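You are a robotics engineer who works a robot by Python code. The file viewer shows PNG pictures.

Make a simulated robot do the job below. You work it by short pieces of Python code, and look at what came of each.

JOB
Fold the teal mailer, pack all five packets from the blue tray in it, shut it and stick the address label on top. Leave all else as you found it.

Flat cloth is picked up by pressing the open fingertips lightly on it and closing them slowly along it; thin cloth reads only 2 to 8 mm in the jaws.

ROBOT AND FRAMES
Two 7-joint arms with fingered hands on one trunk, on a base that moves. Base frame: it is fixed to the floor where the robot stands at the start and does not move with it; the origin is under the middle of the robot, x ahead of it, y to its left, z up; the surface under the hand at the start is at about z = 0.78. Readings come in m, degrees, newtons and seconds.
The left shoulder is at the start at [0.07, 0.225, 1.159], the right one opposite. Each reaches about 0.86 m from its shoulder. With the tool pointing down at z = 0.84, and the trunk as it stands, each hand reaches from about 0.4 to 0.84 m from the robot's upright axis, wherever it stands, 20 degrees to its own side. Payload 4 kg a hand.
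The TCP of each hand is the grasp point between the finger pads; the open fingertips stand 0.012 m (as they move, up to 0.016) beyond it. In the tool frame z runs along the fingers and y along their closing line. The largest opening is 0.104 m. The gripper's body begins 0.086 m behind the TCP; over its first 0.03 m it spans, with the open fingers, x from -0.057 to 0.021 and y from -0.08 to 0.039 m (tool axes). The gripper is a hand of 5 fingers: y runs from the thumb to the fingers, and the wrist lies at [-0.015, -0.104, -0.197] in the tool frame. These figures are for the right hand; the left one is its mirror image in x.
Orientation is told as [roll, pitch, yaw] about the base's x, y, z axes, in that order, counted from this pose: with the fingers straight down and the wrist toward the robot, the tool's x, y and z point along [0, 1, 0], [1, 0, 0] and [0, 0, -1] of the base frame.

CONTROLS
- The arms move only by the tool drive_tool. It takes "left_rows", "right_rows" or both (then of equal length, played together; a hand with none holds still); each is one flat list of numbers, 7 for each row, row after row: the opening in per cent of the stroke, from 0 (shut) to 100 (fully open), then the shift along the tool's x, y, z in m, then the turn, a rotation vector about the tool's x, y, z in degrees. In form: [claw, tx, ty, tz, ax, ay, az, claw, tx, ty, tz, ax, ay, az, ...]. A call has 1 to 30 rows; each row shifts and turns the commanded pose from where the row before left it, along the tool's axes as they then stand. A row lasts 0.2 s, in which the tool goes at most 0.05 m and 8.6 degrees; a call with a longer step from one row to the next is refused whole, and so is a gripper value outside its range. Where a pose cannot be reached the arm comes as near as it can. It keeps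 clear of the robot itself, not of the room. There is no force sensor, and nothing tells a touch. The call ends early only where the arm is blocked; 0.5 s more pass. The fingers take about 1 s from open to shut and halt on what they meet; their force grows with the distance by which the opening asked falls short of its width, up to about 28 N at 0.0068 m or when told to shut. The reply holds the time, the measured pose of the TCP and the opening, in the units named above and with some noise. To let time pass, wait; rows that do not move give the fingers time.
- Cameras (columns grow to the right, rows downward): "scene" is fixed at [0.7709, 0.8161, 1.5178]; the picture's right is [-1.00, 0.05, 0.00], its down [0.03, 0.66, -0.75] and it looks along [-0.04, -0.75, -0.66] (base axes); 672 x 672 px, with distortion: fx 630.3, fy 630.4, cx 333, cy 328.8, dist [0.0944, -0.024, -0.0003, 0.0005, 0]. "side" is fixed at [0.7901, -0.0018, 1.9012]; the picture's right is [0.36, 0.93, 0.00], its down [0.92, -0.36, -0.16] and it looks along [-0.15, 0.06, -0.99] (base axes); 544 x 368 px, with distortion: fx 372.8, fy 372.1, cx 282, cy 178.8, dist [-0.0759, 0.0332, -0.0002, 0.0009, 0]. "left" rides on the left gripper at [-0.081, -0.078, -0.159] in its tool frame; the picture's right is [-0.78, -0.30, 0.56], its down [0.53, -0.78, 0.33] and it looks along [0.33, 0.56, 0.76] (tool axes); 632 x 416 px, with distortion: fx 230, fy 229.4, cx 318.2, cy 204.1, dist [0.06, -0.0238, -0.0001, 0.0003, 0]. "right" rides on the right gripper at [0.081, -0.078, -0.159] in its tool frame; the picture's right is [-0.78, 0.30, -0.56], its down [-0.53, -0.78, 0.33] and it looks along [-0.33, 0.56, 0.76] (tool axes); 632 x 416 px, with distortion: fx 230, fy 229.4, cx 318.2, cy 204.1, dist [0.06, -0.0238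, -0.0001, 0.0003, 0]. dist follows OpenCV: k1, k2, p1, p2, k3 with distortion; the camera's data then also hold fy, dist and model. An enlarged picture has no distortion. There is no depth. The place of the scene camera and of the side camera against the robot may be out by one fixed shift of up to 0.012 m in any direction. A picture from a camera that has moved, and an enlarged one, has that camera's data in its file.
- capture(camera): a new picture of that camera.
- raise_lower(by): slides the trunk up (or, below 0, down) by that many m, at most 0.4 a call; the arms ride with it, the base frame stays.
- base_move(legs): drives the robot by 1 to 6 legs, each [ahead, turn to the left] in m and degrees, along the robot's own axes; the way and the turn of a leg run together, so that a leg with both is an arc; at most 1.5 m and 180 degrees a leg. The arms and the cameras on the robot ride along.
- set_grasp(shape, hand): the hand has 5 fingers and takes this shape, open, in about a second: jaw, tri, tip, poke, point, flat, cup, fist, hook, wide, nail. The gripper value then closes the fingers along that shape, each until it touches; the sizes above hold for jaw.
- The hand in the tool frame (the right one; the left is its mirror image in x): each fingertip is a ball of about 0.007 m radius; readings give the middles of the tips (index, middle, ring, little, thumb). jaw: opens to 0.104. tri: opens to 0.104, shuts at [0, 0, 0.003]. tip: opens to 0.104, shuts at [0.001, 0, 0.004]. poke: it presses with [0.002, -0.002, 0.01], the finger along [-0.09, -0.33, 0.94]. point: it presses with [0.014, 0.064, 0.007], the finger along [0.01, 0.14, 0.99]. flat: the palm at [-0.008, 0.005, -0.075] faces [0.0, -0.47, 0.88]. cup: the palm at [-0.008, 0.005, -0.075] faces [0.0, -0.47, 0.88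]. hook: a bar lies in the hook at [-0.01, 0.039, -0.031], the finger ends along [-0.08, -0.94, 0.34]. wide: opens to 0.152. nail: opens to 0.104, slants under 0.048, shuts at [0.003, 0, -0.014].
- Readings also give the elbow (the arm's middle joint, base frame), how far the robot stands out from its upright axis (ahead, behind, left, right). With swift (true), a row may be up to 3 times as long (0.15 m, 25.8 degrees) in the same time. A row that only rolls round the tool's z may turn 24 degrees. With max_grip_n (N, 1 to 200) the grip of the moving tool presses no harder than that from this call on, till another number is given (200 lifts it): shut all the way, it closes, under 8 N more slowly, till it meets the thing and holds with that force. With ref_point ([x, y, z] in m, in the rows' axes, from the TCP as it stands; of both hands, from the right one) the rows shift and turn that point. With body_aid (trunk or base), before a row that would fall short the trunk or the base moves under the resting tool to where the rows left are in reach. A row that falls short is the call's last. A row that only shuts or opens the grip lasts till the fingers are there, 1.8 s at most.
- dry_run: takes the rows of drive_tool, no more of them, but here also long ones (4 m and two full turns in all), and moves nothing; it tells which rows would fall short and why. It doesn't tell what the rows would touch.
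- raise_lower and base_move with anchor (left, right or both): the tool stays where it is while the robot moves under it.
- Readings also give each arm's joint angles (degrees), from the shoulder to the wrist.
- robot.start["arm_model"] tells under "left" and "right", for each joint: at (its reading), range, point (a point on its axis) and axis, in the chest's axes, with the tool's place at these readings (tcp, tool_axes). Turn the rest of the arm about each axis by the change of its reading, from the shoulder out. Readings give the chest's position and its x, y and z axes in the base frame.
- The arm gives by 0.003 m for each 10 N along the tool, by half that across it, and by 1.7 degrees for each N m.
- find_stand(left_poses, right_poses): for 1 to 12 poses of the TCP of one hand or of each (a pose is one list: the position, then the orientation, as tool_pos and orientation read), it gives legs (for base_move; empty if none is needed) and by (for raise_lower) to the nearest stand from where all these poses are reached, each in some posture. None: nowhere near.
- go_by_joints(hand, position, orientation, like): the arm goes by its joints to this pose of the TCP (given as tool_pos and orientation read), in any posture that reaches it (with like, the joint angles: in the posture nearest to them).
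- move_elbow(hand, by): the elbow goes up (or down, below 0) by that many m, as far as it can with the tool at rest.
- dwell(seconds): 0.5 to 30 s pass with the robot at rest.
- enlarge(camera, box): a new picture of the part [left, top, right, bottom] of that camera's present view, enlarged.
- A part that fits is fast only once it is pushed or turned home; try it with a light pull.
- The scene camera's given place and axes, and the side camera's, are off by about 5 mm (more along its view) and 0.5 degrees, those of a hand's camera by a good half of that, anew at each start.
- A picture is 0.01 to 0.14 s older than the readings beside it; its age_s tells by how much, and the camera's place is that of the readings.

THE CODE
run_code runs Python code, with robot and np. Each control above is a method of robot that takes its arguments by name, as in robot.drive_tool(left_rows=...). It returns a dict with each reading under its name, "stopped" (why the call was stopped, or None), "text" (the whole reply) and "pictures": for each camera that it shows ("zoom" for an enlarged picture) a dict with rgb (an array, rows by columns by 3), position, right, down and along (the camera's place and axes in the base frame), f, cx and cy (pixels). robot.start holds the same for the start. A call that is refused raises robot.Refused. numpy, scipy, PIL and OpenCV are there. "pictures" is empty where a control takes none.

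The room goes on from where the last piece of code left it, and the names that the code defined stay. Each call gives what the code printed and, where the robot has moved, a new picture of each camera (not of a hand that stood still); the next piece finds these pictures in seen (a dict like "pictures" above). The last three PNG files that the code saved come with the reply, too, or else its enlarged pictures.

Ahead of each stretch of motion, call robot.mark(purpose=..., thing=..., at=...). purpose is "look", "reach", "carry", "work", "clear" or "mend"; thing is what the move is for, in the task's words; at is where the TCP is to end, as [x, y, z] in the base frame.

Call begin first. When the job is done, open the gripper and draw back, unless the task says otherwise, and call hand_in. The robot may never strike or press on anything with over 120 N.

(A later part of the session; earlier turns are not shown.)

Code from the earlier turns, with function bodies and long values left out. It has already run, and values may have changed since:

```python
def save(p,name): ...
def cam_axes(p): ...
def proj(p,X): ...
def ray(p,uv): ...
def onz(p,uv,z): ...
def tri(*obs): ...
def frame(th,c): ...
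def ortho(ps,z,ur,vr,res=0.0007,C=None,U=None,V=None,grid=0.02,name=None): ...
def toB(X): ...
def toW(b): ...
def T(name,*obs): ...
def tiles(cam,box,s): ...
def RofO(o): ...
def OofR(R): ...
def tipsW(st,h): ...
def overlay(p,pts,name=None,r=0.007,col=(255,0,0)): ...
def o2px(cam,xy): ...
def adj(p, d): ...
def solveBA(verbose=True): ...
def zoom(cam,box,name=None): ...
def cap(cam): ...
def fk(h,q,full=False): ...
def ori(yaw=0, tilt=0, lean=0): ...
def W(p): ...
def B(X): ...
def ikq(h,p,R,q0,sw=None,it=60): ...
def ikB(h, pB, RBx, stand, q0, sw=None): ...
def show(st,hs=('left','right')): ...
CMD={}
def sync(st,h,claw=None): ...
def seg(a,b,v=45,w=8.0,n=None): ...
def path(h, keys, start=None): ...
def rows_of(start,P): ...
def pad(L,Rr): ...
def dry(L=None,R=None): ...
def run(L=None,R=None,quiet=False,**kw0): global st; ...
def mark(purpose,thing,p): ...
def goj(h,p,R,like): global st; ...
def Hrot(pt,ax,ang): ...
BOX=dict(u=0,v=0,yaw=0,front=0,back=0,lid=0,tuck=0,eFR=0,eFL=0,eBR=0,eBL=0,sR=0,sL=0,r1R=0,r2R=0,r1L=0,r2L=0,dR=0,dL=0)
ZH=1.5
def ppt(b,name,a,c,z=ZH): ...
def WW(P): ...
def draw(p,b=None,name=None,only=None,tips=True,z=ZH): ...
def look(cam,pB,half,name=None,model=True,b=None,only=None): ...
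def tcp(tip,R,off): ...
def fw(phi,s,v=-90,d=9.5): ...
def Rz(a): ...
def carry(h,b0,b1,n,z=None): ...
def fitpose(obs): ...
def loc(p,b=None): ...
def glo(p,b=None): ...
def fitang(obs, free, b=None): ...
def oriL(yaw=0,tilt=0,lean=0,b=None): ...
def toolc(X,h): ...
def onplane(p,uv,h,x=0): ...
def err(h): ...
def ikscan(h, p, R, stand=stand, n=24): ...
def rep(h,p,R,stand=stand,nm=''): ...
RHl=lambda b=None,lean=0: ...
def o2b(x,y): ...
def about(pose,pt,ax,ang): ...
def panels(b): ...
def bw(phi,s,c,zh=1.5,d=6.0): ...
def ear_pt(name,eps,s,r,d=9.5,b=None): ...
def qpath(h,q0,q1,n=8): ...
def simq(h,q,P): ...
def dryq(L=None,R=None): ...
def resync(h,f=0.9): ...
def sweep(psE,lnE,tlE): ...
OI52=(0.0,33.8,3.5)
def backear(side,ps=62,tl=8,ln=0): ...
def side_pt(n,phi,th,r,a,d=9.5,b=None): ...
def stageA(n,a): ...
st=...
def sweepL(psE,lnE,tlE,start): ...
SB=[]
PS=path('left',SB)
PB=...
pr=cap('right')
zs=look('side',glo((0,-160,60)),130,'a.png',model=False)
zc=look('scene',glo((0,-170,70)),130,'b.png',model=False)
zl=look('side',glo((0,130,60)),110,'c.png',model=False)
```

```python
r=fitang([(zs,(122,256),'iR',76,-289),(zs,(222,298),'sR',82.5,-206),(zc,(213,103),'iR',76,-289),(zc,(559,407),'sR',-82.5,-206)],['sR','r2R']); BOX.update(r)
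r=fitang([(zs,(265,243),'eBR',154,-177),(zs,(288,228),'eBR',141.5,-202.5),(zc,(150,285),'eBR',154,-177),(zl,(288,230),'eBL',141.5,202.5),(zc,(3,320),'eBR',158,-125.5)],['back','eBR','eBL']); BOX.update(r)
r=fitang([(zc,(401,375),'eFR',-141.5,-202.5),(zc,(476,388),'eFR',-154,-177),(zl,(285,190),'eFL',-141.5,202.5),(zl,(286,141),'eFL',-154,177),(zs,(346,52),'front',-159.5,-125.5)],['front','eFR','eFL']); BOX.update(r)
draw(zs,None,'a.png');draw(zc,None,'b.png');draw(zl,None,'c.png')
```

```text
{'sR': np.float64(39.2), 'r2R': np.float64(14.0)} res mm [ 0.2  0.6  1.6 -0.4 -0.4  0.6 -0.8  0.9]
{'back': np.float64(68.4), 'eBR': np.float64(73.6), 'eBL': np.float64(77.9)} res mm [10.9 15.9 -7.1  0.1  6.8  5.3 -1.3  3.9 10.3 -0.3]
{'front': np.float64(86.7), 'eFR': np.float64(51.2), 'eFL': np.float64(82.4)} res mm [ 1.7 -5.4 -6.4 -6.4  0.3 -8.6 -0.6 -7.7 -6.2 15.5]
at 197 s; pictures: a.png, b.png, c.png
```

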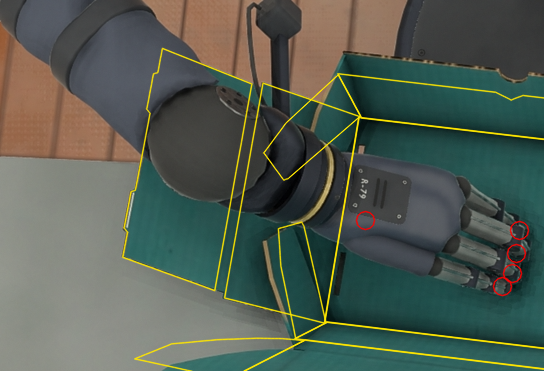

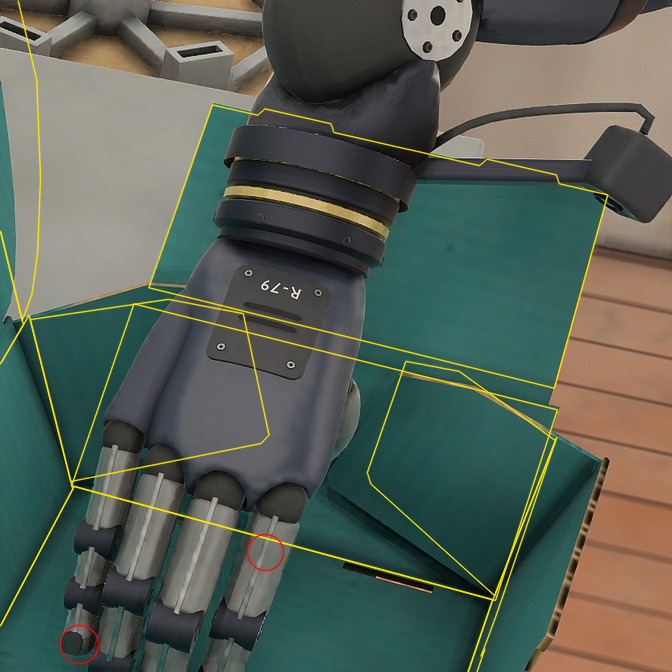

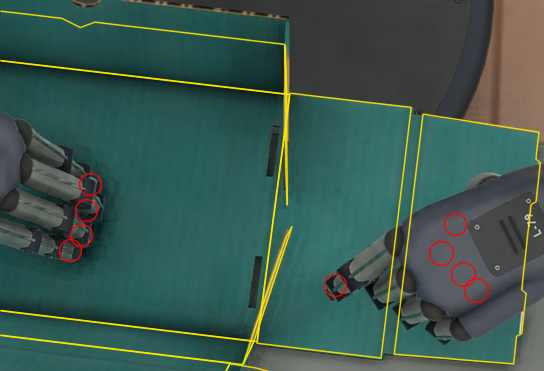

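```python
BOX.update(front=71,back=64,eFR=80,eFL=84,eBR=66,eBL=80)
r=fitang([(zs,(346,52),'front',-159.5,-125.5),(zl,(289,17),'front',-159.5,125.5),(zc,(606,459),'front',-159.5,-125.5)],['front']); BOX.update(r)
r=fitang([(zc,(401,375),'eFR',-141.5,-202.5),(zc,(476,388),'eFR',-154,-177)],['eFR']); BOX.update(r)
r=fitang([(zl,(285,190),'eFL',-85,199),(zl,(286,141),'eFL',-141.5,202.5)],['eFL']); BOX.update(r)
r=fitang([(zs,(265,243),'eBR',141.5,-202.5),(zs,(288,228),'eBR',88,-202.5),(zc,(150,285),'eBR',154,-177),(zc,(3,320),'eBR',158,-125.5)],['back','eBR']); BOX.update(r)
r=fitang([(zl,(288,230),'eBL',88,202.5)],['eBL']); BOX.update(r)
draw(zs,None,'a.png');draw(zc,None,'b.png');draw(zl,None,'c.png')
```

```text
{'front': np.float64(72.8)} res mm [-2.4 -0.7 -0.4 -0.1  0.2 -0.4]
{'eFR': np.float64(80.8)} res mm [-0.5 -0.5  0.1  0.1]
{'eFL': np.float64(83.4)} res mm [-0.1 -1.7  0.2 -0.7]
{'back': np.float64(62.0), 'eBR': np.float64(68.2)} res mm [-0.6 -1.   0.3 -1.2 -2.8 -0.4  2.3  0.8]
{'eBL': np.float64(78.9)} res mm [ 0.2 -0.5]
at 197 s; pictures: a.png, b.png, c.png
```

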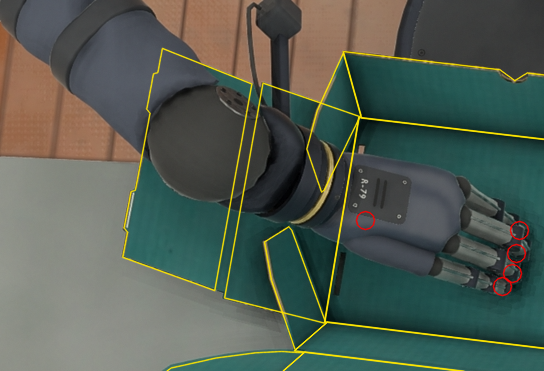

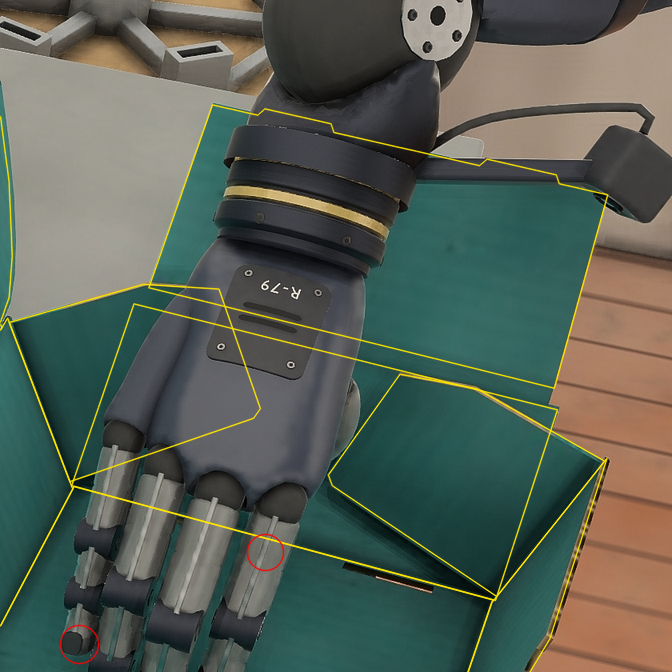

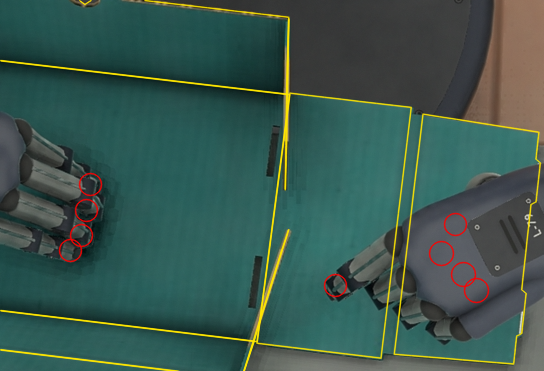

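```python
def OF(cl): return (0,7.5+0.515*cl,3.5)
def rollkey(n,phi,th,r,tl,cl,a=-10,d=8.5,v=30,yw=90):
    sg=-1 if n=='R' else 1; R=oriL(-sg*yw,tl)
    return (tcp(side_pt(n,phi,th,r,a,d),R,OF(cl)),R,cl,v)
LH=oriL(-12,0,-10)
Lk=[(glo((26,185,112)),oriL(-42,10,-13),65),(glo((12,105,118)),oriL(-22,3,-11),60),(glo((8,66,80)),LH,60),(glo((8,60,22)),LH,60,35),(glo((8,60,5)),LH,60,10)]
Rk=[(glo((0,-55,60)),oriL(90,2),85),(glo((-4,-85,135)),oriL(90,10),60),(glo((-8,-180,175)),oriL(90,24),50),(glo((-10,-280,160)),oriL(90,40),50),(glo((-10,-305,105)),oriL(90,50),55),rollkey('R',39,14,57,55,55,d=20)]
PL=path('left',Lk); PR=path('right',Rk)
print(len(PL),len(PR))
roll1=[rollkey('R',*k) for k in [(39,14,57,55,55),(50,16,56,52,55),(62,20,55,47,55),(74,26,54,42,55),(84,35,53,37,55),(90,48,52,32,55),(92,61,51,28,55),(92,73,50,25,55)]]
PR2=path('right',roll1,start=PR[-1])
for k in Rk[-1:]+roll1: print(np.round(loc(k[0])), 'thumb',np.round(loc(k[0]+k[1]@np.array([0,-8-0.51*k[2],2]))))
t=dry(PL,PR); t=dry(None,PR+PR2)
EL=oriL(0,0,-85)
Le=[(glo((10,66,70)),LH,70),(glo((12,105,122)),oriL(-6,0,-35),90),(glo((14,140,122)),oriL(0,0,-65),100),(glo((14,128,104)),EL,100),(glo((7,128,80)),EL,40)]
PL2=path('left',Le,start=PL[-1]); t=dry(PL+PL2,None)
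for h,P in (('left',PL+PL2),('right',PR+PR2)):
    o=simq(h,np.array(st[h+'_joint angles'],float),P)
    for i in range(0,len(o),2): print(h,i,np.round(o[i][0]),np.round(o[i][1],3),round(o[i][2]))
```

```text
11 14
[ -10. -268.   63.] thumb [ -10. -287.   32.]
[ -10. -259.   70.] thumb [ -10. -278.   39.]
[ -10. -238.   90.] thumb [ -10. -258.   60.]
[ -10. -210.  108.] thumb [ -10. -233.   80.]
[ -10. -178.  118.] thumb [ -10. -203.   93.]
[ -10. -147.  119.] thumb [ -10. -174.   96.]
[ -10. -124.  112.] thumb [ -10. -153.   92.]
[ -10. -112.  104.] thumb [ -10. -143.   85.]
[ -10. -108.   95.] thumb [ -10. -139.   78.]
dry 14 rows: every row is in reach
left fingertips at the last pose, as now bent (base frame): [[0.492, -0.016, 0.78], [0.467, 0.027, 0.829], [0.476, 0.043, 0.835], [0.483, 0.053, 0.839], [0.425, 0.041, 0.781]]
right fingertips at the last pose, as now bent (base frame): [[0.299, -0.234, 0.891], [0.315, -0.241, 0.89], [0.329, -0.252, 0.893], [0.334, -0.274, 0.902], [0.272, -0.297, 0.796]]
dry 25 rows: every row is in reach
right fingertips at the last pose, as now bent (base frame): [[0.385, -0.077, 0.899], [0.401, -0.085, 0.898], [0.415, -0.094, 0.902], [0.423, -0.11, 0.918], [0.34, -0.174, 0.851]]
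dry 25 rows: every row is in reach
left fingertips at the last pose, as now bent (base frame): [[0.527, 0.049, 0.859], [0.51, 0.116, 0.856], [0.512, 0.127, 0.839], [0.515, 0.134, 0.829], [0.45, 0.091, 0.859]]
left 0 [ 49.  67. -90. 114.  86. -15. -16.] 0.0 30
left 2 [ 37.  63. -75. 126.  35. -33.  41.] 0.0 18
left 4 [ 31.  49. -70. 131.  18. -59.  60.] 0.0 13
left 6 [ 26.  37. -72. 125.   7. -71.  68.] 0.0 19
left 8 [ 23.  35. -74. 116.   1. -63.  70.] 0.0 28
left 10 [ 22.  34. -74. 113.  -0. -60.  70.] 0.0 31
left 12 [ 26.  37. -72. 123.   6. -69.  68.] 0.0 21
left 14 [ 23.  47. -66. 127.  14. -55.  73.] 0.0 17
left 16 [ 20.  56. -61. 128.  21. -40.  78.] 0.0 16
left 18 [ 13.  61. -58. 122.  24. -17.  83.] 0.0 22
left 20 [  9.  62. -58. 114.  27.   5.  87.] 0.0 30
left 22 [ 11.  58. -65. 103.  28.  23.  92.] 0.0 41
left 24 [ 11.  52. -68.  92.  26.  35.  95.] 0.0 52
right 0 [ 18.  41. -53. 109.  64. -57. -43.] 0.0 35
right 2 [ 19.  48. -47. 119.  73. -58. -42.] 0.0 25
right 4 [ 13.  61. -37. 122.  95. -52. -56.] 0.0 22
right 6 [ -1.  73. -24. 117. 126. -51. -84.] 0.0 27
right 8 [ -14.   74.  -15.  102.  147.  -64. -109.] 0.0 17
right 10 [ -10.   65.  -17.   83.  150.  -83. -118.] 0.0 14
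right 12 [  -2.   54.  -22.   67.  148.  -93. -123.] 0.0 16
right 14 [  -1.   50.  -24.   66.  147.  -93. -124.] 0.0 17
right 16 [  -6.   55.  -22.   83.  146.  -79. -118.] 0.0 18
right 18 [  -7.   58.  -23.   94.  143.  -69. -112.] 0.0 21
right 20 [  -5.   59.  -26.  101.  137.  -60. -105.] 0.0 27
right 22 [  2.  59. -34. 108. 124. -50. -93.] 0.0 36
right 24 [  8.  58. -41. 111. 112. -45. -81.] 0.0 33
at 200 s; pictures: scene, side
```

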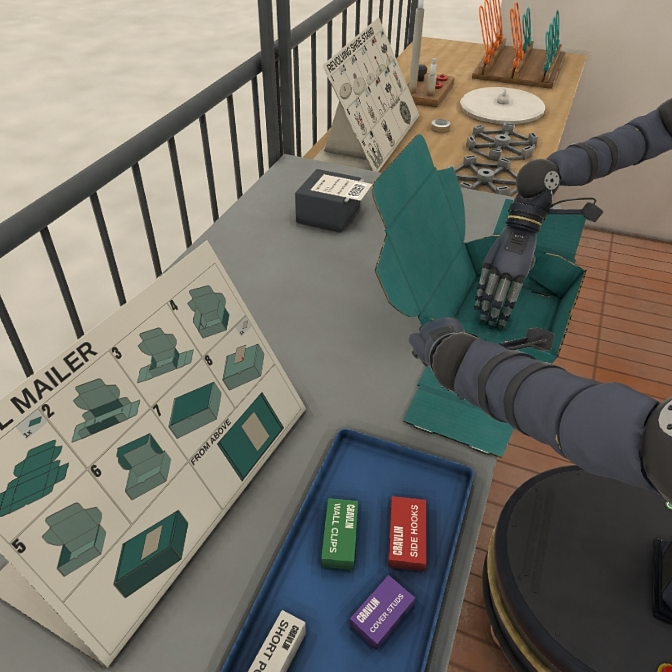

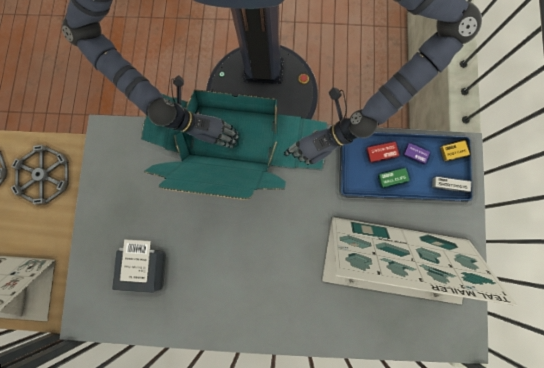

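```python
mark('reach','teal mailer: right side flap (left hand holds the floor)',PR[-1][0])
run(PL,PR)
zs=look('side',glo((0,-80,50)),200,'a.png'); zc=look('scene',glo((0,-120,60)),200,'b.png'); pr=cap('right'); draw(pr,None,'c.png')
```

```text
left tcp [-91.7  27.5  14. ] z [-0.046 -0.173 -0.984] y [ 0.964 -0.266  0.002] w 0.0569 q [20.8, 33.8, -72.0, 113.6, 1.3, -60.9, 67.6] el [-284.  392.  236.]
   tips [[-59.8, 19.1, 10.3], [-91.1, 46.5, 65.4], [-87.9, 63.4, 68.8], [-85.6, 75.3, 73.2], [-130.6, 38.0, 11.0]]
right tcp [-129.7 -297.9   62.7] z [ 0.051  0.816 -0.576] y [0.03  0.576 0.817] w 0.0573 q [-1.1, 45.7, -16.8, 62.0, 140.8, -97.1, -122.0] el [-377. -457.  264.]
   tips [[-134.8, -274.2, 89.9], [-117.3, -274.9, 90.4], [-100.4, -279.4, 92.7], [-86.6, -288.2, 101.5], [-130.9, -316.1, 32.3]]
   err [ 1.3 -2.   9. ] [-0.3 -0.  -0.2]
   err [-0.2 -1.3 -0.1] [-0.2 -0.3 -0.2]
at 204 s; pictures: scene, right, left, side, a.png, b.png, c.png
```

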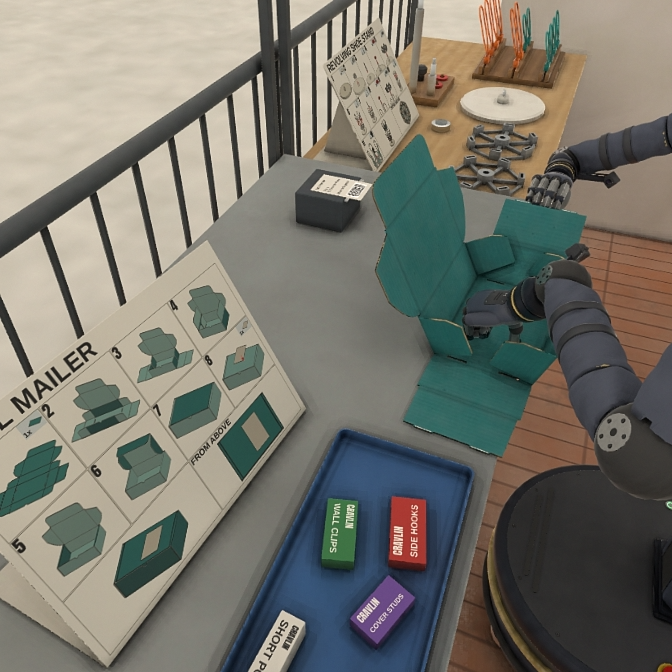

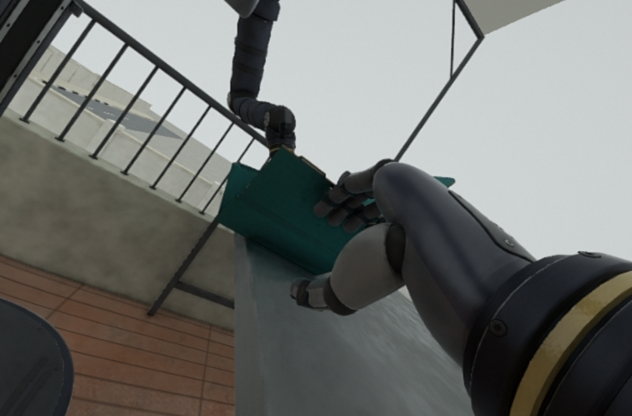

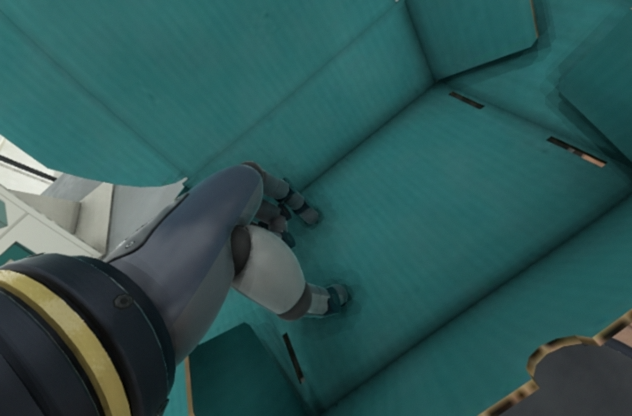

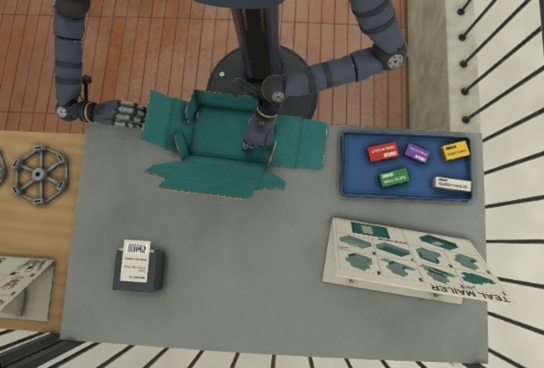

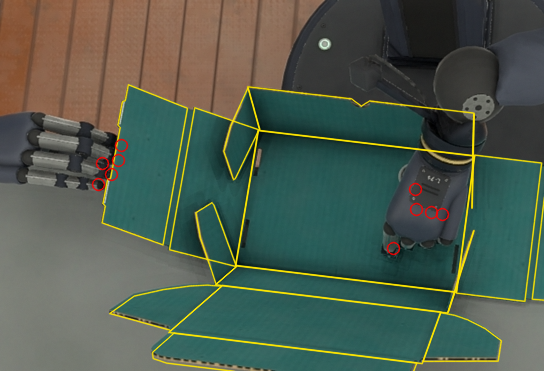

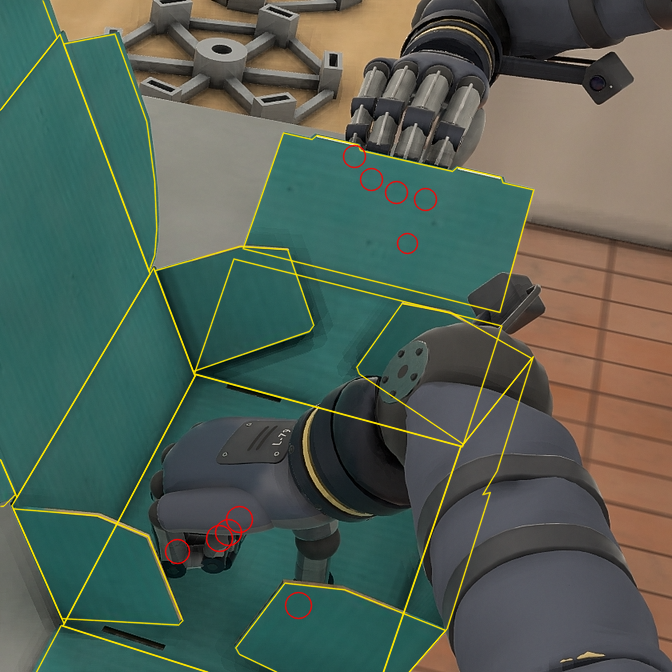

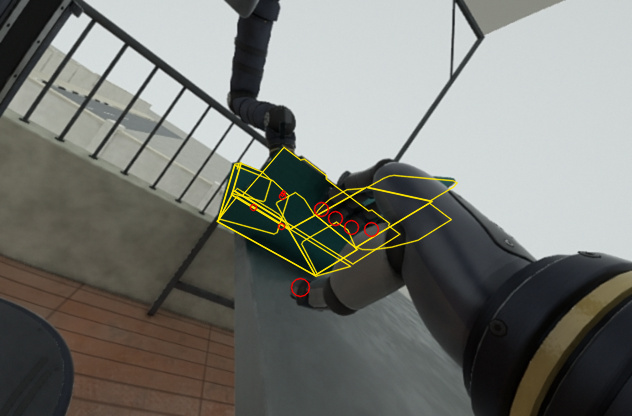

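```python
P=path('right',roll1[:-1])
mark('work','teal mailer: raise and roll the right side wall',P[-1][0])
run(None,P)
zs=look('side',glo((0,-80,50)),150,'a.png',model=False); zc=look('scene',glo((0,-120,80)),130,'b.png',model=False); pr=cap('right'); pl=cap('left')
```

```text
right tcp [-121.4 -142.   106.8] z [ 0.032  0.47  -0.882] y [0.054 0.88  0.471] w 0.0568 q [0.6, 54.9, -30.7, 110.5, 112.4, -50.7, -83.2] el [-373. -489.  305.]
   tips [[-125.5, -109.3, 119.3], [-108.1, -109.1, 120.8], [-91.2, -112.3, 124.5], [-77.1, -116.4, 135.9], [-123.4, -171.8, 87.8]]
   err [-0.6 -0.7  3.1] [ 0.1 -0.2 -0.4]
at 206 s; pictures: scene, right, side, a.png, b.png
```

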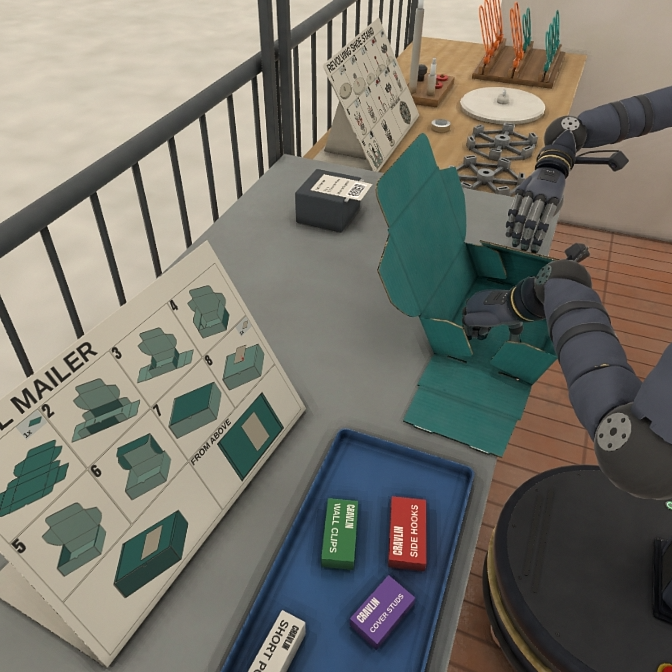

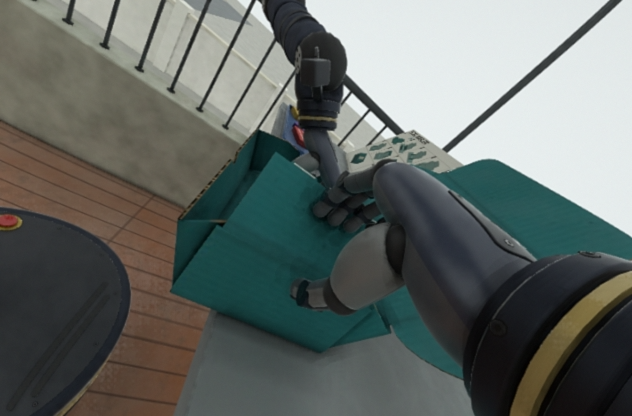

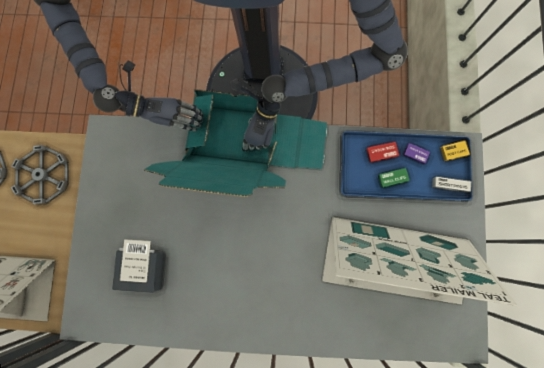

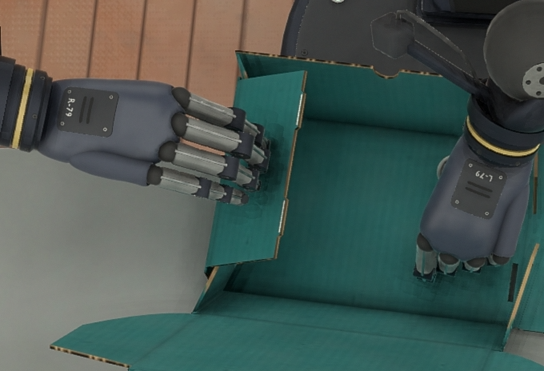

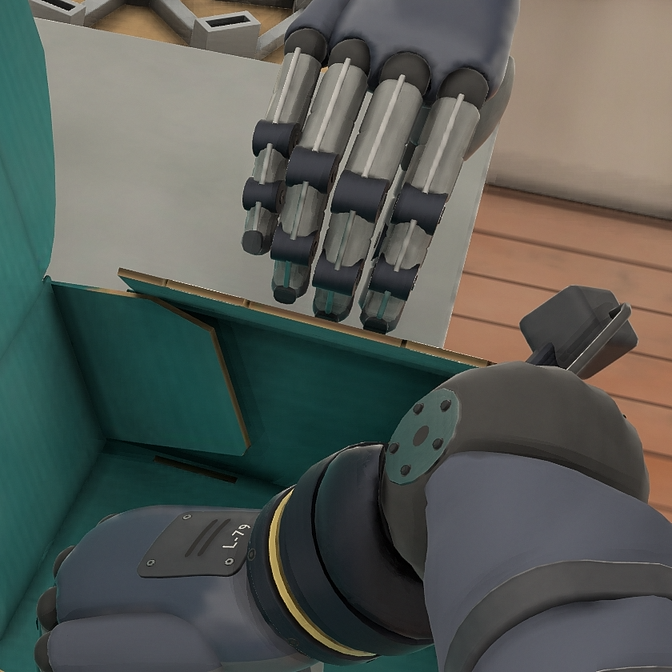

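```python
BOX.update(sR=90,r1R=0,r2R=60,eBR=92,eFR=92)
def fit2(obs,free):
    r=fitang(obs,free); BOX.update(r)
fit2([(zs,(306,71),'iR',-76,-289),(zs,(276,258),'iR',76,-289),(zc,(120,272),'iR',76,-289),(pr,(275,152),'iR',-76,-289),(pr,(216,224),'sR',-82.5,-206),(zs,(206,276),'sR',82.5,-206)],['sR','r1R','r2R'])
fit2([(zs,(237,52),'front',-159.5,-125.5),(pr,(179,219),'front',-159.5,-125.5)],['front'])
fit2([(zc,(50,283),'eBR',158,-125.5),(zc,(213,328),'eBR',141.5,-202.5),(zc,(247,447),'eBR',88,-202.5),(zs,(193,311),'back',160,-125.5)],['back','eBR'])
draw(zs,None,'a.png');draw(zc,None,'b.png');draw(pr,None,'c.png')
```

```text
{'sR': np.float64(97.7), 'r1R': np.float64(16.7), 'r2R': np.float64(31.3)} res mm [ 0.  -0.8 -0.2  0.2 -1.   0.3  1.8  1.2  3.   2.   0.6 -3.4]
{'front': np.float64(71.3)} res mm [-1.4 -2.   0.9  1. ]
{'back': np.float64(64.0), 'eBR': np.float64(113.1)} res mm [ 0.  -0.7  0.   0.9  1.3  0.6 -1.   1.6]
at 206 s; pictures: a.png, b.png, c.png
```

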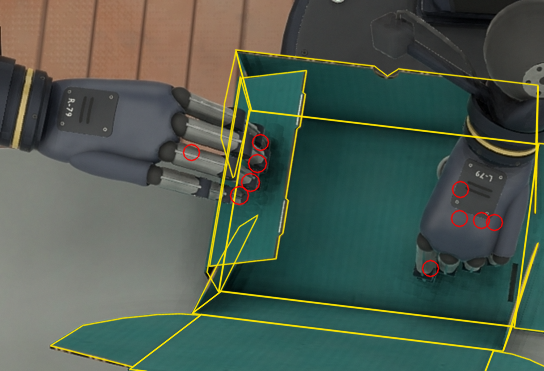

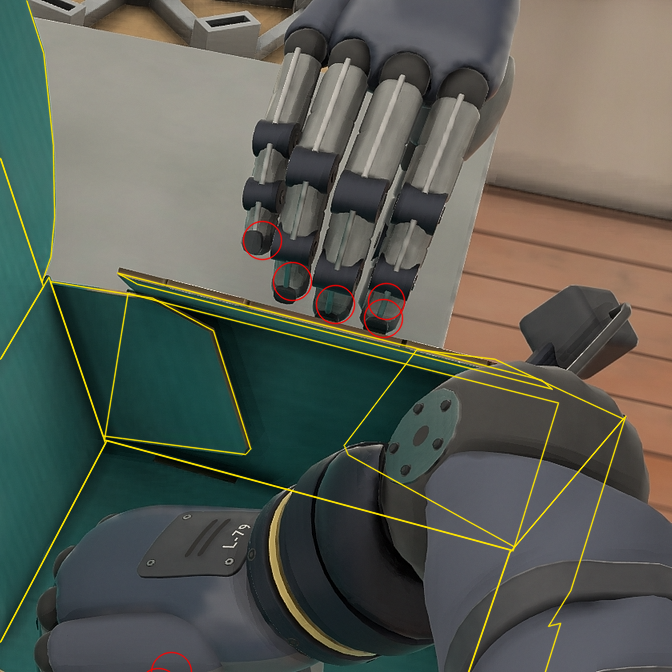

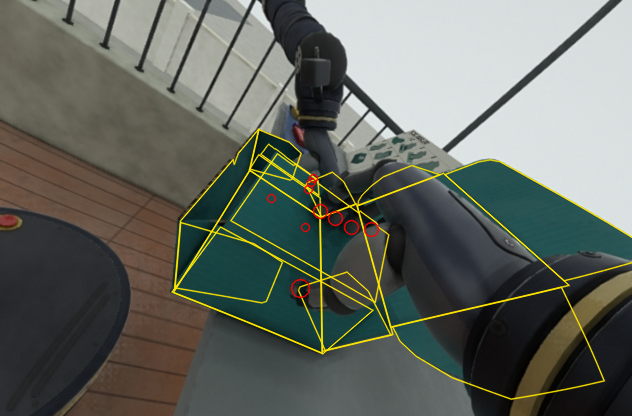

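```python
EL=oriL(0,0,-85)
Le=[(glo((9,62,60)),LH,66),(glo((12,95,120)),oriL(-6,0,-30),85),(glo((13,138,126)),oriL(0,0,-62),100),(glo((13,128,108)),EL,100)]
P=path('left',Le); t=dry(P,None)
if 'every row' in t:
    mark('reach','teal mailer: left ears (to hold the walls upright)',P[-1][0])
    run(P,None); print('right err',err('right'))
zs=look('side',glo((0,20,50)),170,'a.png'); zc=look('scene',glo((0,100,80)),150,'b.png'); pl=cap('left'); draw(pl,None,'c.png')
```

```text
dry 13 rows: every row is in reach
left fingertips at the last pose, as now bent (base frame): [[0.523, 0.05, 0.887], [0.516, 0.114, 0.883], [0.518, 0.125, 0.867], [0.52, 0.131, 0.857], [0.459, 0.087, 0.886]]
left tcp [-83.7  95.9 107.4] z [-0.059 -0.994 -0.087] y [ 0.998 -0.059  0.002] w 0.099 q [14.6, 54.9, -70.2, 97.5, 30.5, 32.0, 93.4] el [-334.  484.  300.]
   tips [[-26.1, 90.4, 108.0], [-84.5, 143.7, 101.9], [-87.5, 153.8, 87.5], [-88.0, 161.1, 76.8], [-143.9, 97.6, 106.9]]
   err [ 0.5 -1.2 -0.6] [-0.  -0.1 -0.2]
right err [ 1.3365 -0.4142  2.7021]
at 210 s; pictures: scene, left, side, a.png, b.png, c.png
```

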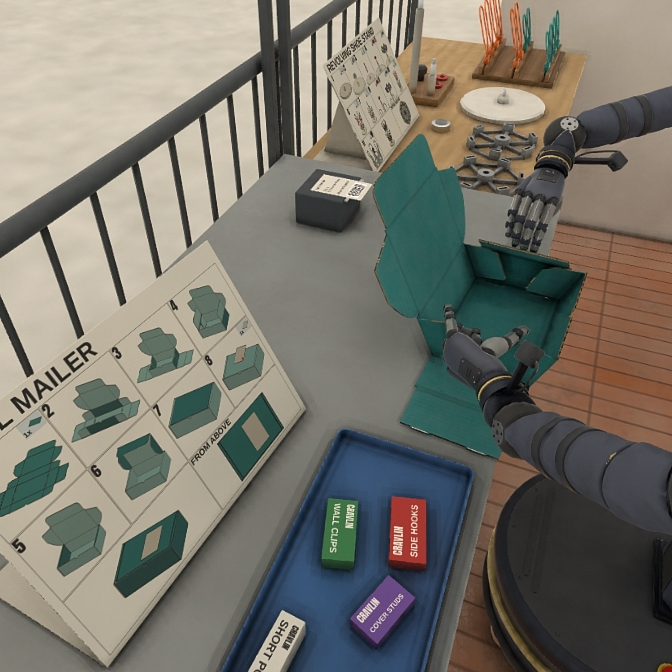

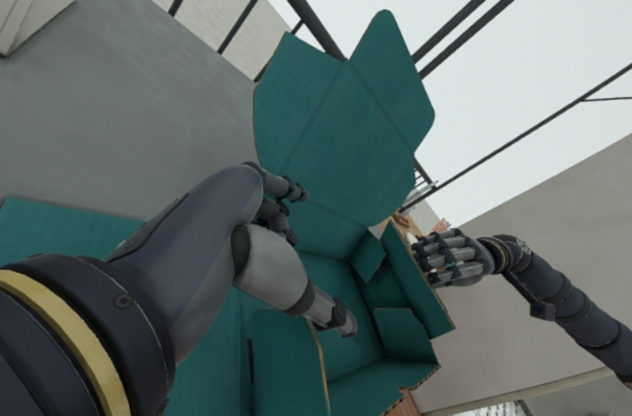

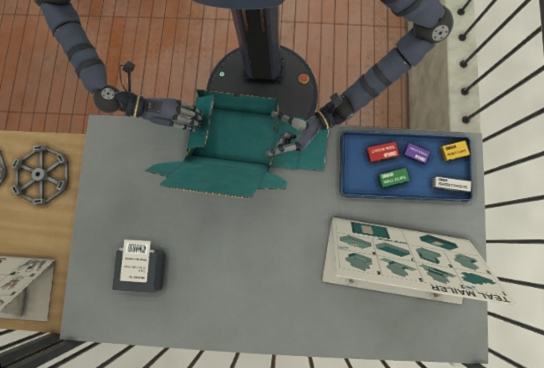

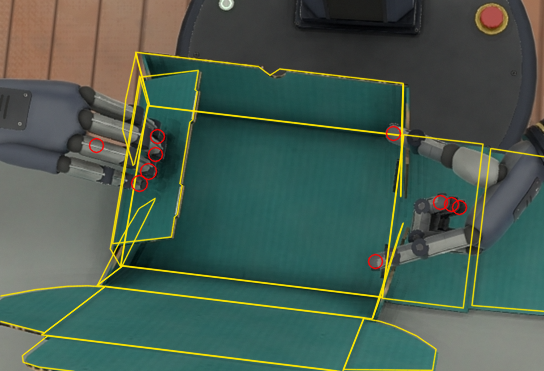

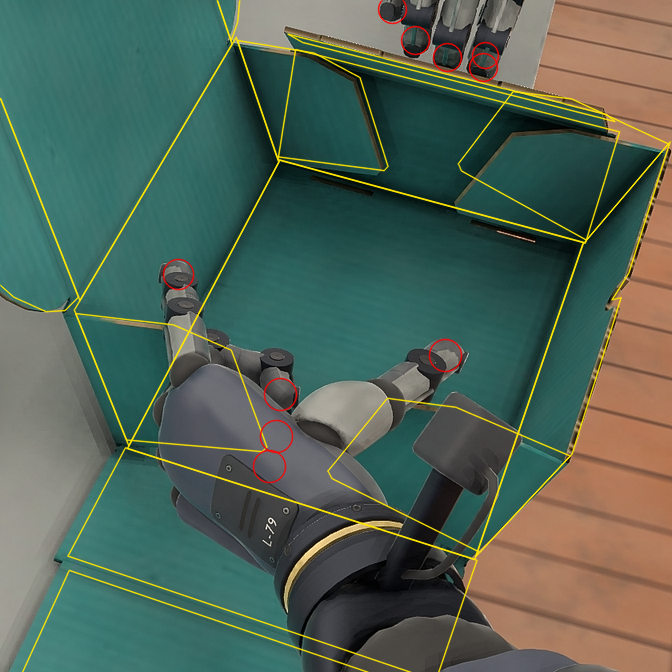

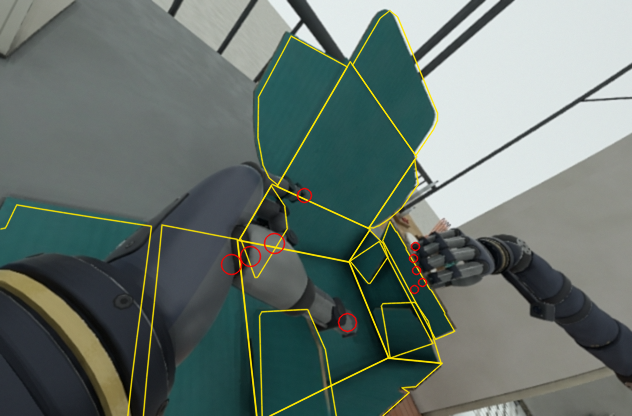

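```python
z1=look('side',glo((0,120,50)),105,'a.png',model=False); z2=look('scene',glo((0,170,40)),130,'b.png',model=False); z3=look('side',glo((0,-100,50)),115,'c.png',model=False)
```

```text
at 210 s; pictures: a.png, b.png, c.png
```

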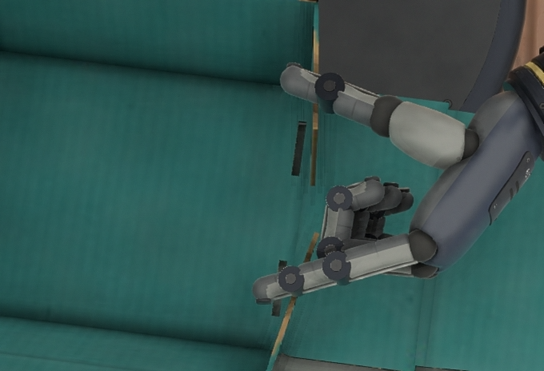

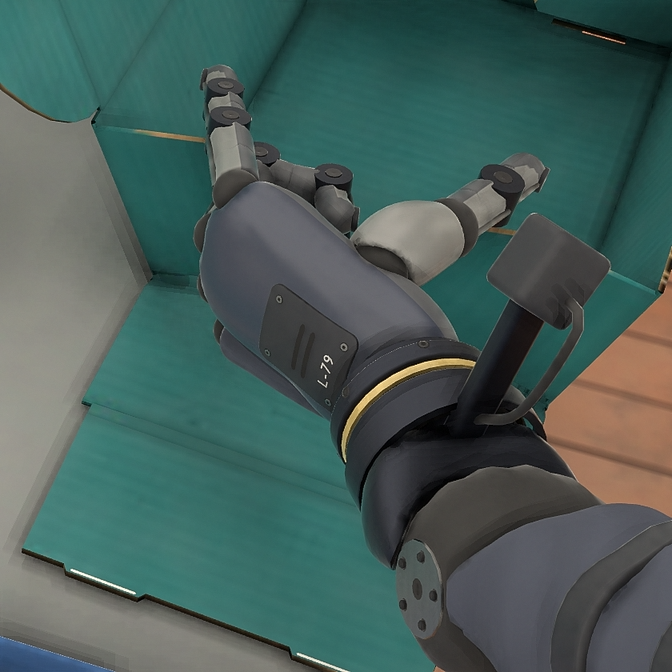

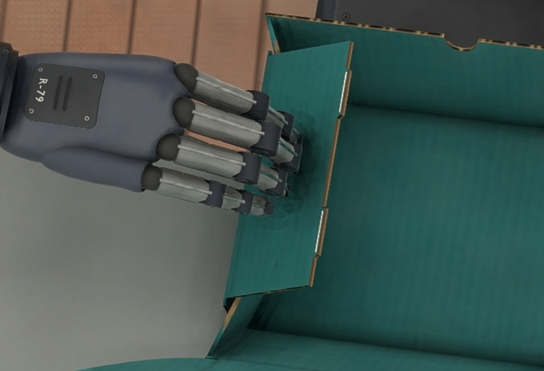

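```python
obs=[(z2,(22,549),'iL',76,289,3),(z2,(82,403),'sL',82.5,206,3),(z1,(416,370),'sL',82.5,206,3),(z1,(448,101),'sL',-82.5,206,3),
(z1,(299,149),'base',-43.3,121.7,3),(z2,(603,37),'base',-43.3,-121.7,3),(z3,(266,14),'front',-159.5,-125.5),(z1,(318,1),'front',-159.5,125.5),(z2,(659,292),'front',-159.5,125.5),
(z2,(94,123),'back',160,125.5),(z3,(208,357),'back',160,-125.5),(z1,(317,233),'eBL',88,202.5),(z1,(313,185),'eFL',-88,202.5),
(z3,(352,41),'iR',-76,-289),(z3,(311,287),'iR',76,-289),(z3,(224,309),'sR',82.5,-206)]
fit2(obs,['u','v','yaw','front','back','eBL','eFL','sR','r2R'])
draw(z1,None,'a.png');draw(z2,None,'b.png');draw(z3,None,'c.png')
for h in('left','right'): print(np.round([loc(x) for x in B(tipsW(st,h))],1))
```

```text
{'u': np.float64(-102.4), 'v': np.float64(-24.5), 'yaw': np.float64(-3.7), 'front': np.float64(70.3), 'back': np.float64(63.9), 'eBL': np.float64(78.6), 'eFL': np.float64(83.5), 'sR': np.float64(96.7), 'r2R': np.float64(30.5)} res mm [ 0.1  0.5  1.2 -1.  -1.4  0.2  0.2  0.7  0.7 -1.2 -5.9 -2.1  0.4 -0.5  0.6  0.1 -0.2  0.3 -0.1  0.7 -0.9  0.1  0.3 -0.8 -0.   0.8  0.5 -0.3  0.  -0.9  0.2
 -3.7]
[[ 68.7 119.7 108. ]
 [  6.9 169.  101.9]
 [  3.3 178.9  87.5]
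 [  2.3 186.1  76.8]
 [-49.3 119.2 106.9]]
[[ -15.6  -85.7  119. ]
 [   1.8  -84.4  120.5]
 [  18.9  -86.5  124.1]
 [  33.3  -89.7  135.5]
 [  -9.3 -147.9   87.3]]
at 210 s; pictures: a.png, b.png, c.png
```

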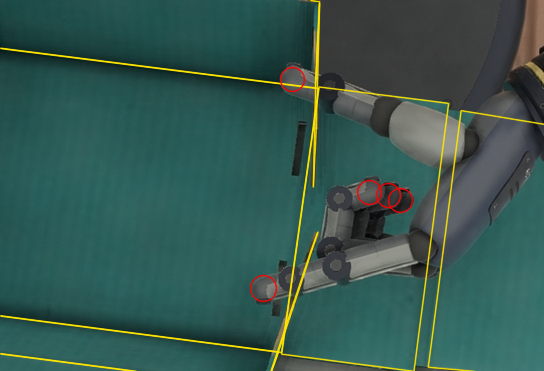

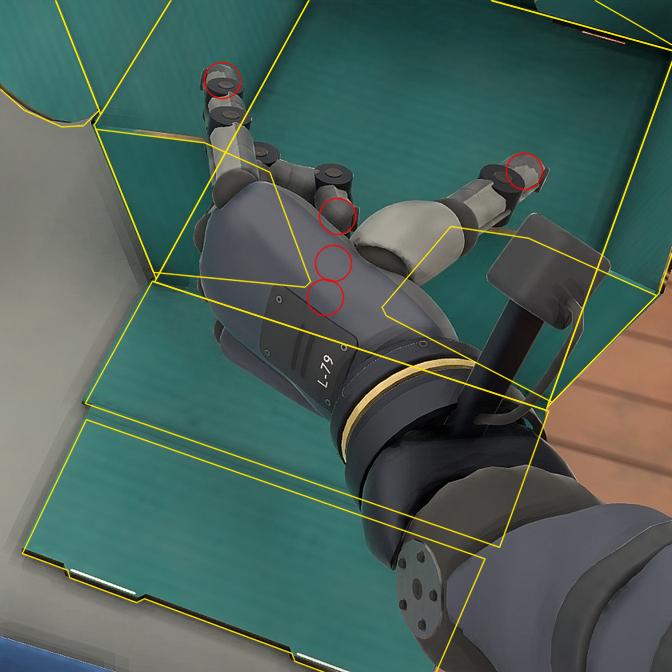

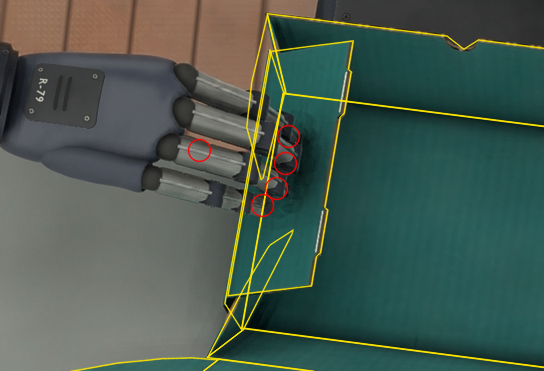

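```python
EL=oriL(0,0,-85)
PLc=path('left',[(glo((10,124.5,95)),EL,98,45,2),(glo((7,124.5,86)),EL,72,45,2),(glo((4,124.5,80)),EL,48,45,2),(glo((1,124.5,75)),EL,27,45,2)])
p0=CMD['right'][0]
PRc=path('right',[(p0,None,None,45,2),(p0+Rz(BOX['yaw'])@np.array([0,-2,-5.]),None,None,45,5)])
mark('work','teal mailer: draw front and back wall upright by the left ears',PLc[-1][0])
run(PLc,PRc)
z1=look('side',glo((0,120,50)),105,'a.png',model=False); z2=look('scene',glo((0,0,60)),180,'b.png',model=False); z3=look('side',glo((0,-100,50)),115,'c.png',model=False)
```

```text
left tcp [-93.2  98.4  75.7] z [-0.065 -0.994 -0.085] y [ 0.998 -0.066  0.009] w 0.0265 q [14.0, 52.0, -72.1, 91.0, 28.4, 36.8, 93.6] el [-333.  472.  288.]
   tips [[-78.6, 93.9, 77.2], [-94.4, 147.3, 71.1], [-96.5, 156.3, 55.7], [-96.7, 163.2, 43.8], [-109.5, 97.0, 78.6]]
right tcp [-119.6 -146.6   99.6] z [ 0.031  0.472 -0.881] y [0.054 0.88  0.473] w 0.0567 q [0.1, 54.5, -30.5, 109.3, 112.9, -51.2, -84.8] el [-373. -487.  299.]
   tips [[-123.4, -114.7, 111.9], [-106.8, -114.5, 112.7], [-89.5, -116.9, 117.3], [-75.3, -121.0, 128.7], [-121.7, -176.4, 80.5]]
   err [ 0.1 -1.3  0.7] [-0.1 -0.5 -0.1]
   err [ 1.2 -3.3  0.9] [ 0.2 -0.1 -0.3]
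at 212 s; pictures: scene, right, left, side, a.png, b.png, c.png
```

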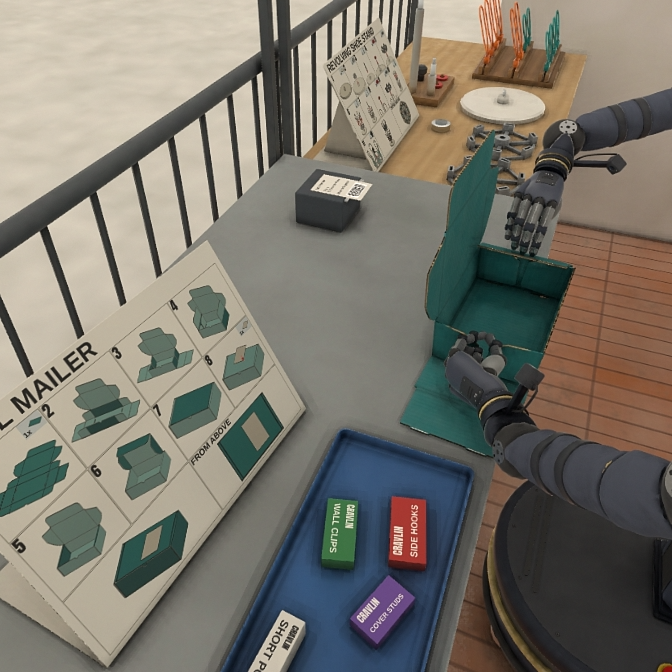

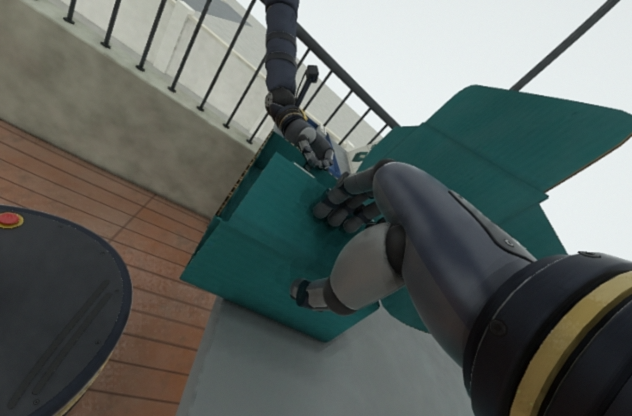

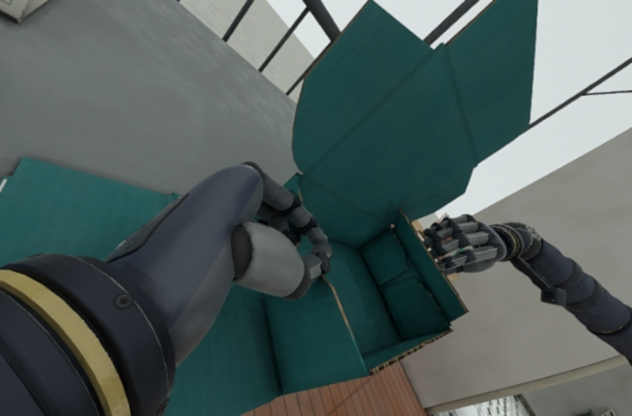

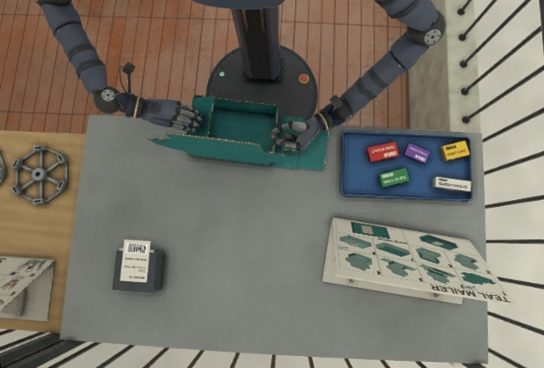

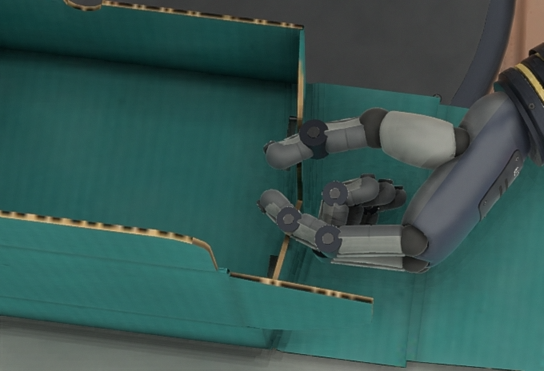

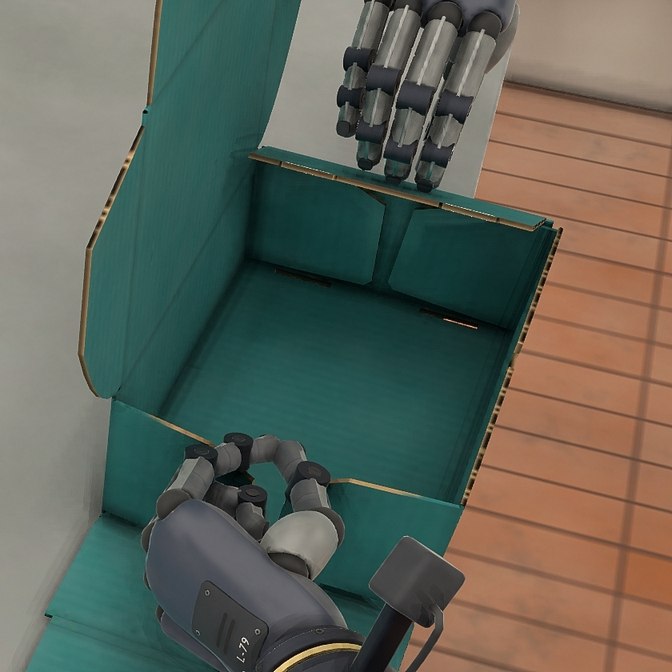

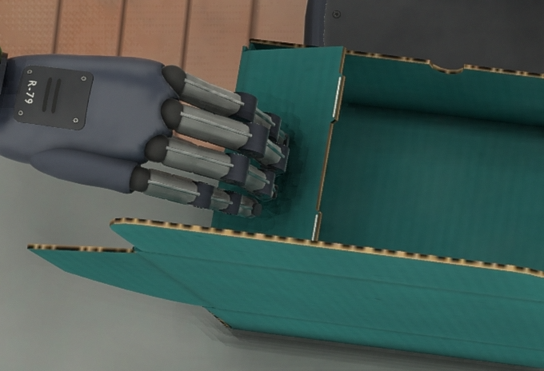

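```python
pr=cap('right'); pl=cap('left')
BOX.update(front=86,back=87,sR=90,r1R=20,r2R=40,eFR=90,eBR=90,eFL=88,eBL=85)
obs=[(z1,(406,366),'sL',82.5,206,3),(z1,(440,96),'sL',-82.5,206,3),(z2,(46,616),'sL',82.5,206,3),(z2,(303,277),'base',43.3,-121.7,3),
(z3,(250,40),'front',-159.5,-125.5),(z1,(303,27),'front',-159.5,125.5),(z2,(562,229),'front',-159.5,-125.5),(z2,(463,506),'front',-159.5,125.5),
(z2,(112,399),'back',160,125.5),(z3,(134,250),'lid',319,-118),(z1,(230,274),'lid',319,118),
(z3,(345,47),'iR',-76,-289),(z2,(249,157),'iR',76,-289),(z2,(544,224),'iR',-76,-289),(pr,(181,279),'base',-82.5,-127.5,0),(pr,(329,341),'base',82.5,-127.5,0),(pr,(220,216),'sR',-82.5,-206)]
fit2(obs,['u','v','yaw','front','back','lid','sR','r1R','r2R'])
draw(z2,None,'a.png');draw(pr,None,'b.png');draw(z3,None,'c.png')
for h in('left','right'): print(np.round([loc(x) for x in B(tipsW(st,h))],1))
```

```text
{'u': np.float64(-101.9), 'v': np.float64(-24.1), 'yaw': np.float64(-3.5), 'front': np.float64(85.4), 'back': np.float64(86.7), 'lid': np.float64(0.5), 'sR': np.float64(90.6), 'r1R': np.float64(31.9), 'r2R': np.float64(30.2)} res mm [-0.9 -0.7 -1.2  0.2  0.8 -1.5 -0.3  0.8 -0.  -0.5  0.5 -0.2 -0.7 -0.4  0.1  0.2  0.1 -0.2  0.1  1.1  0.8 -1.  -0.5 -1.2 -0.2 -2.2 -5.3  1.2 -1.9 -2.  -5.1
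 -0.7  2.   1.3]
[[ 16.  119.2  77.2]
 [ -3.1 171.5  71.1]
 [ -5.7 180.4  55.7]
 [ -6.3 187.3  43.8]
 [-15.  120.4  78.6]]
[[ -15.9  -91.7  111.9]
 [   0.7  -90.5  112.7]
 [  18.1  -91.9  117.3]
 [  32.4  -95.1  128.7]
 [ -10.4 -153.2   80.5]]
at 212 s; pictures: a.png, b.png, c.png
```

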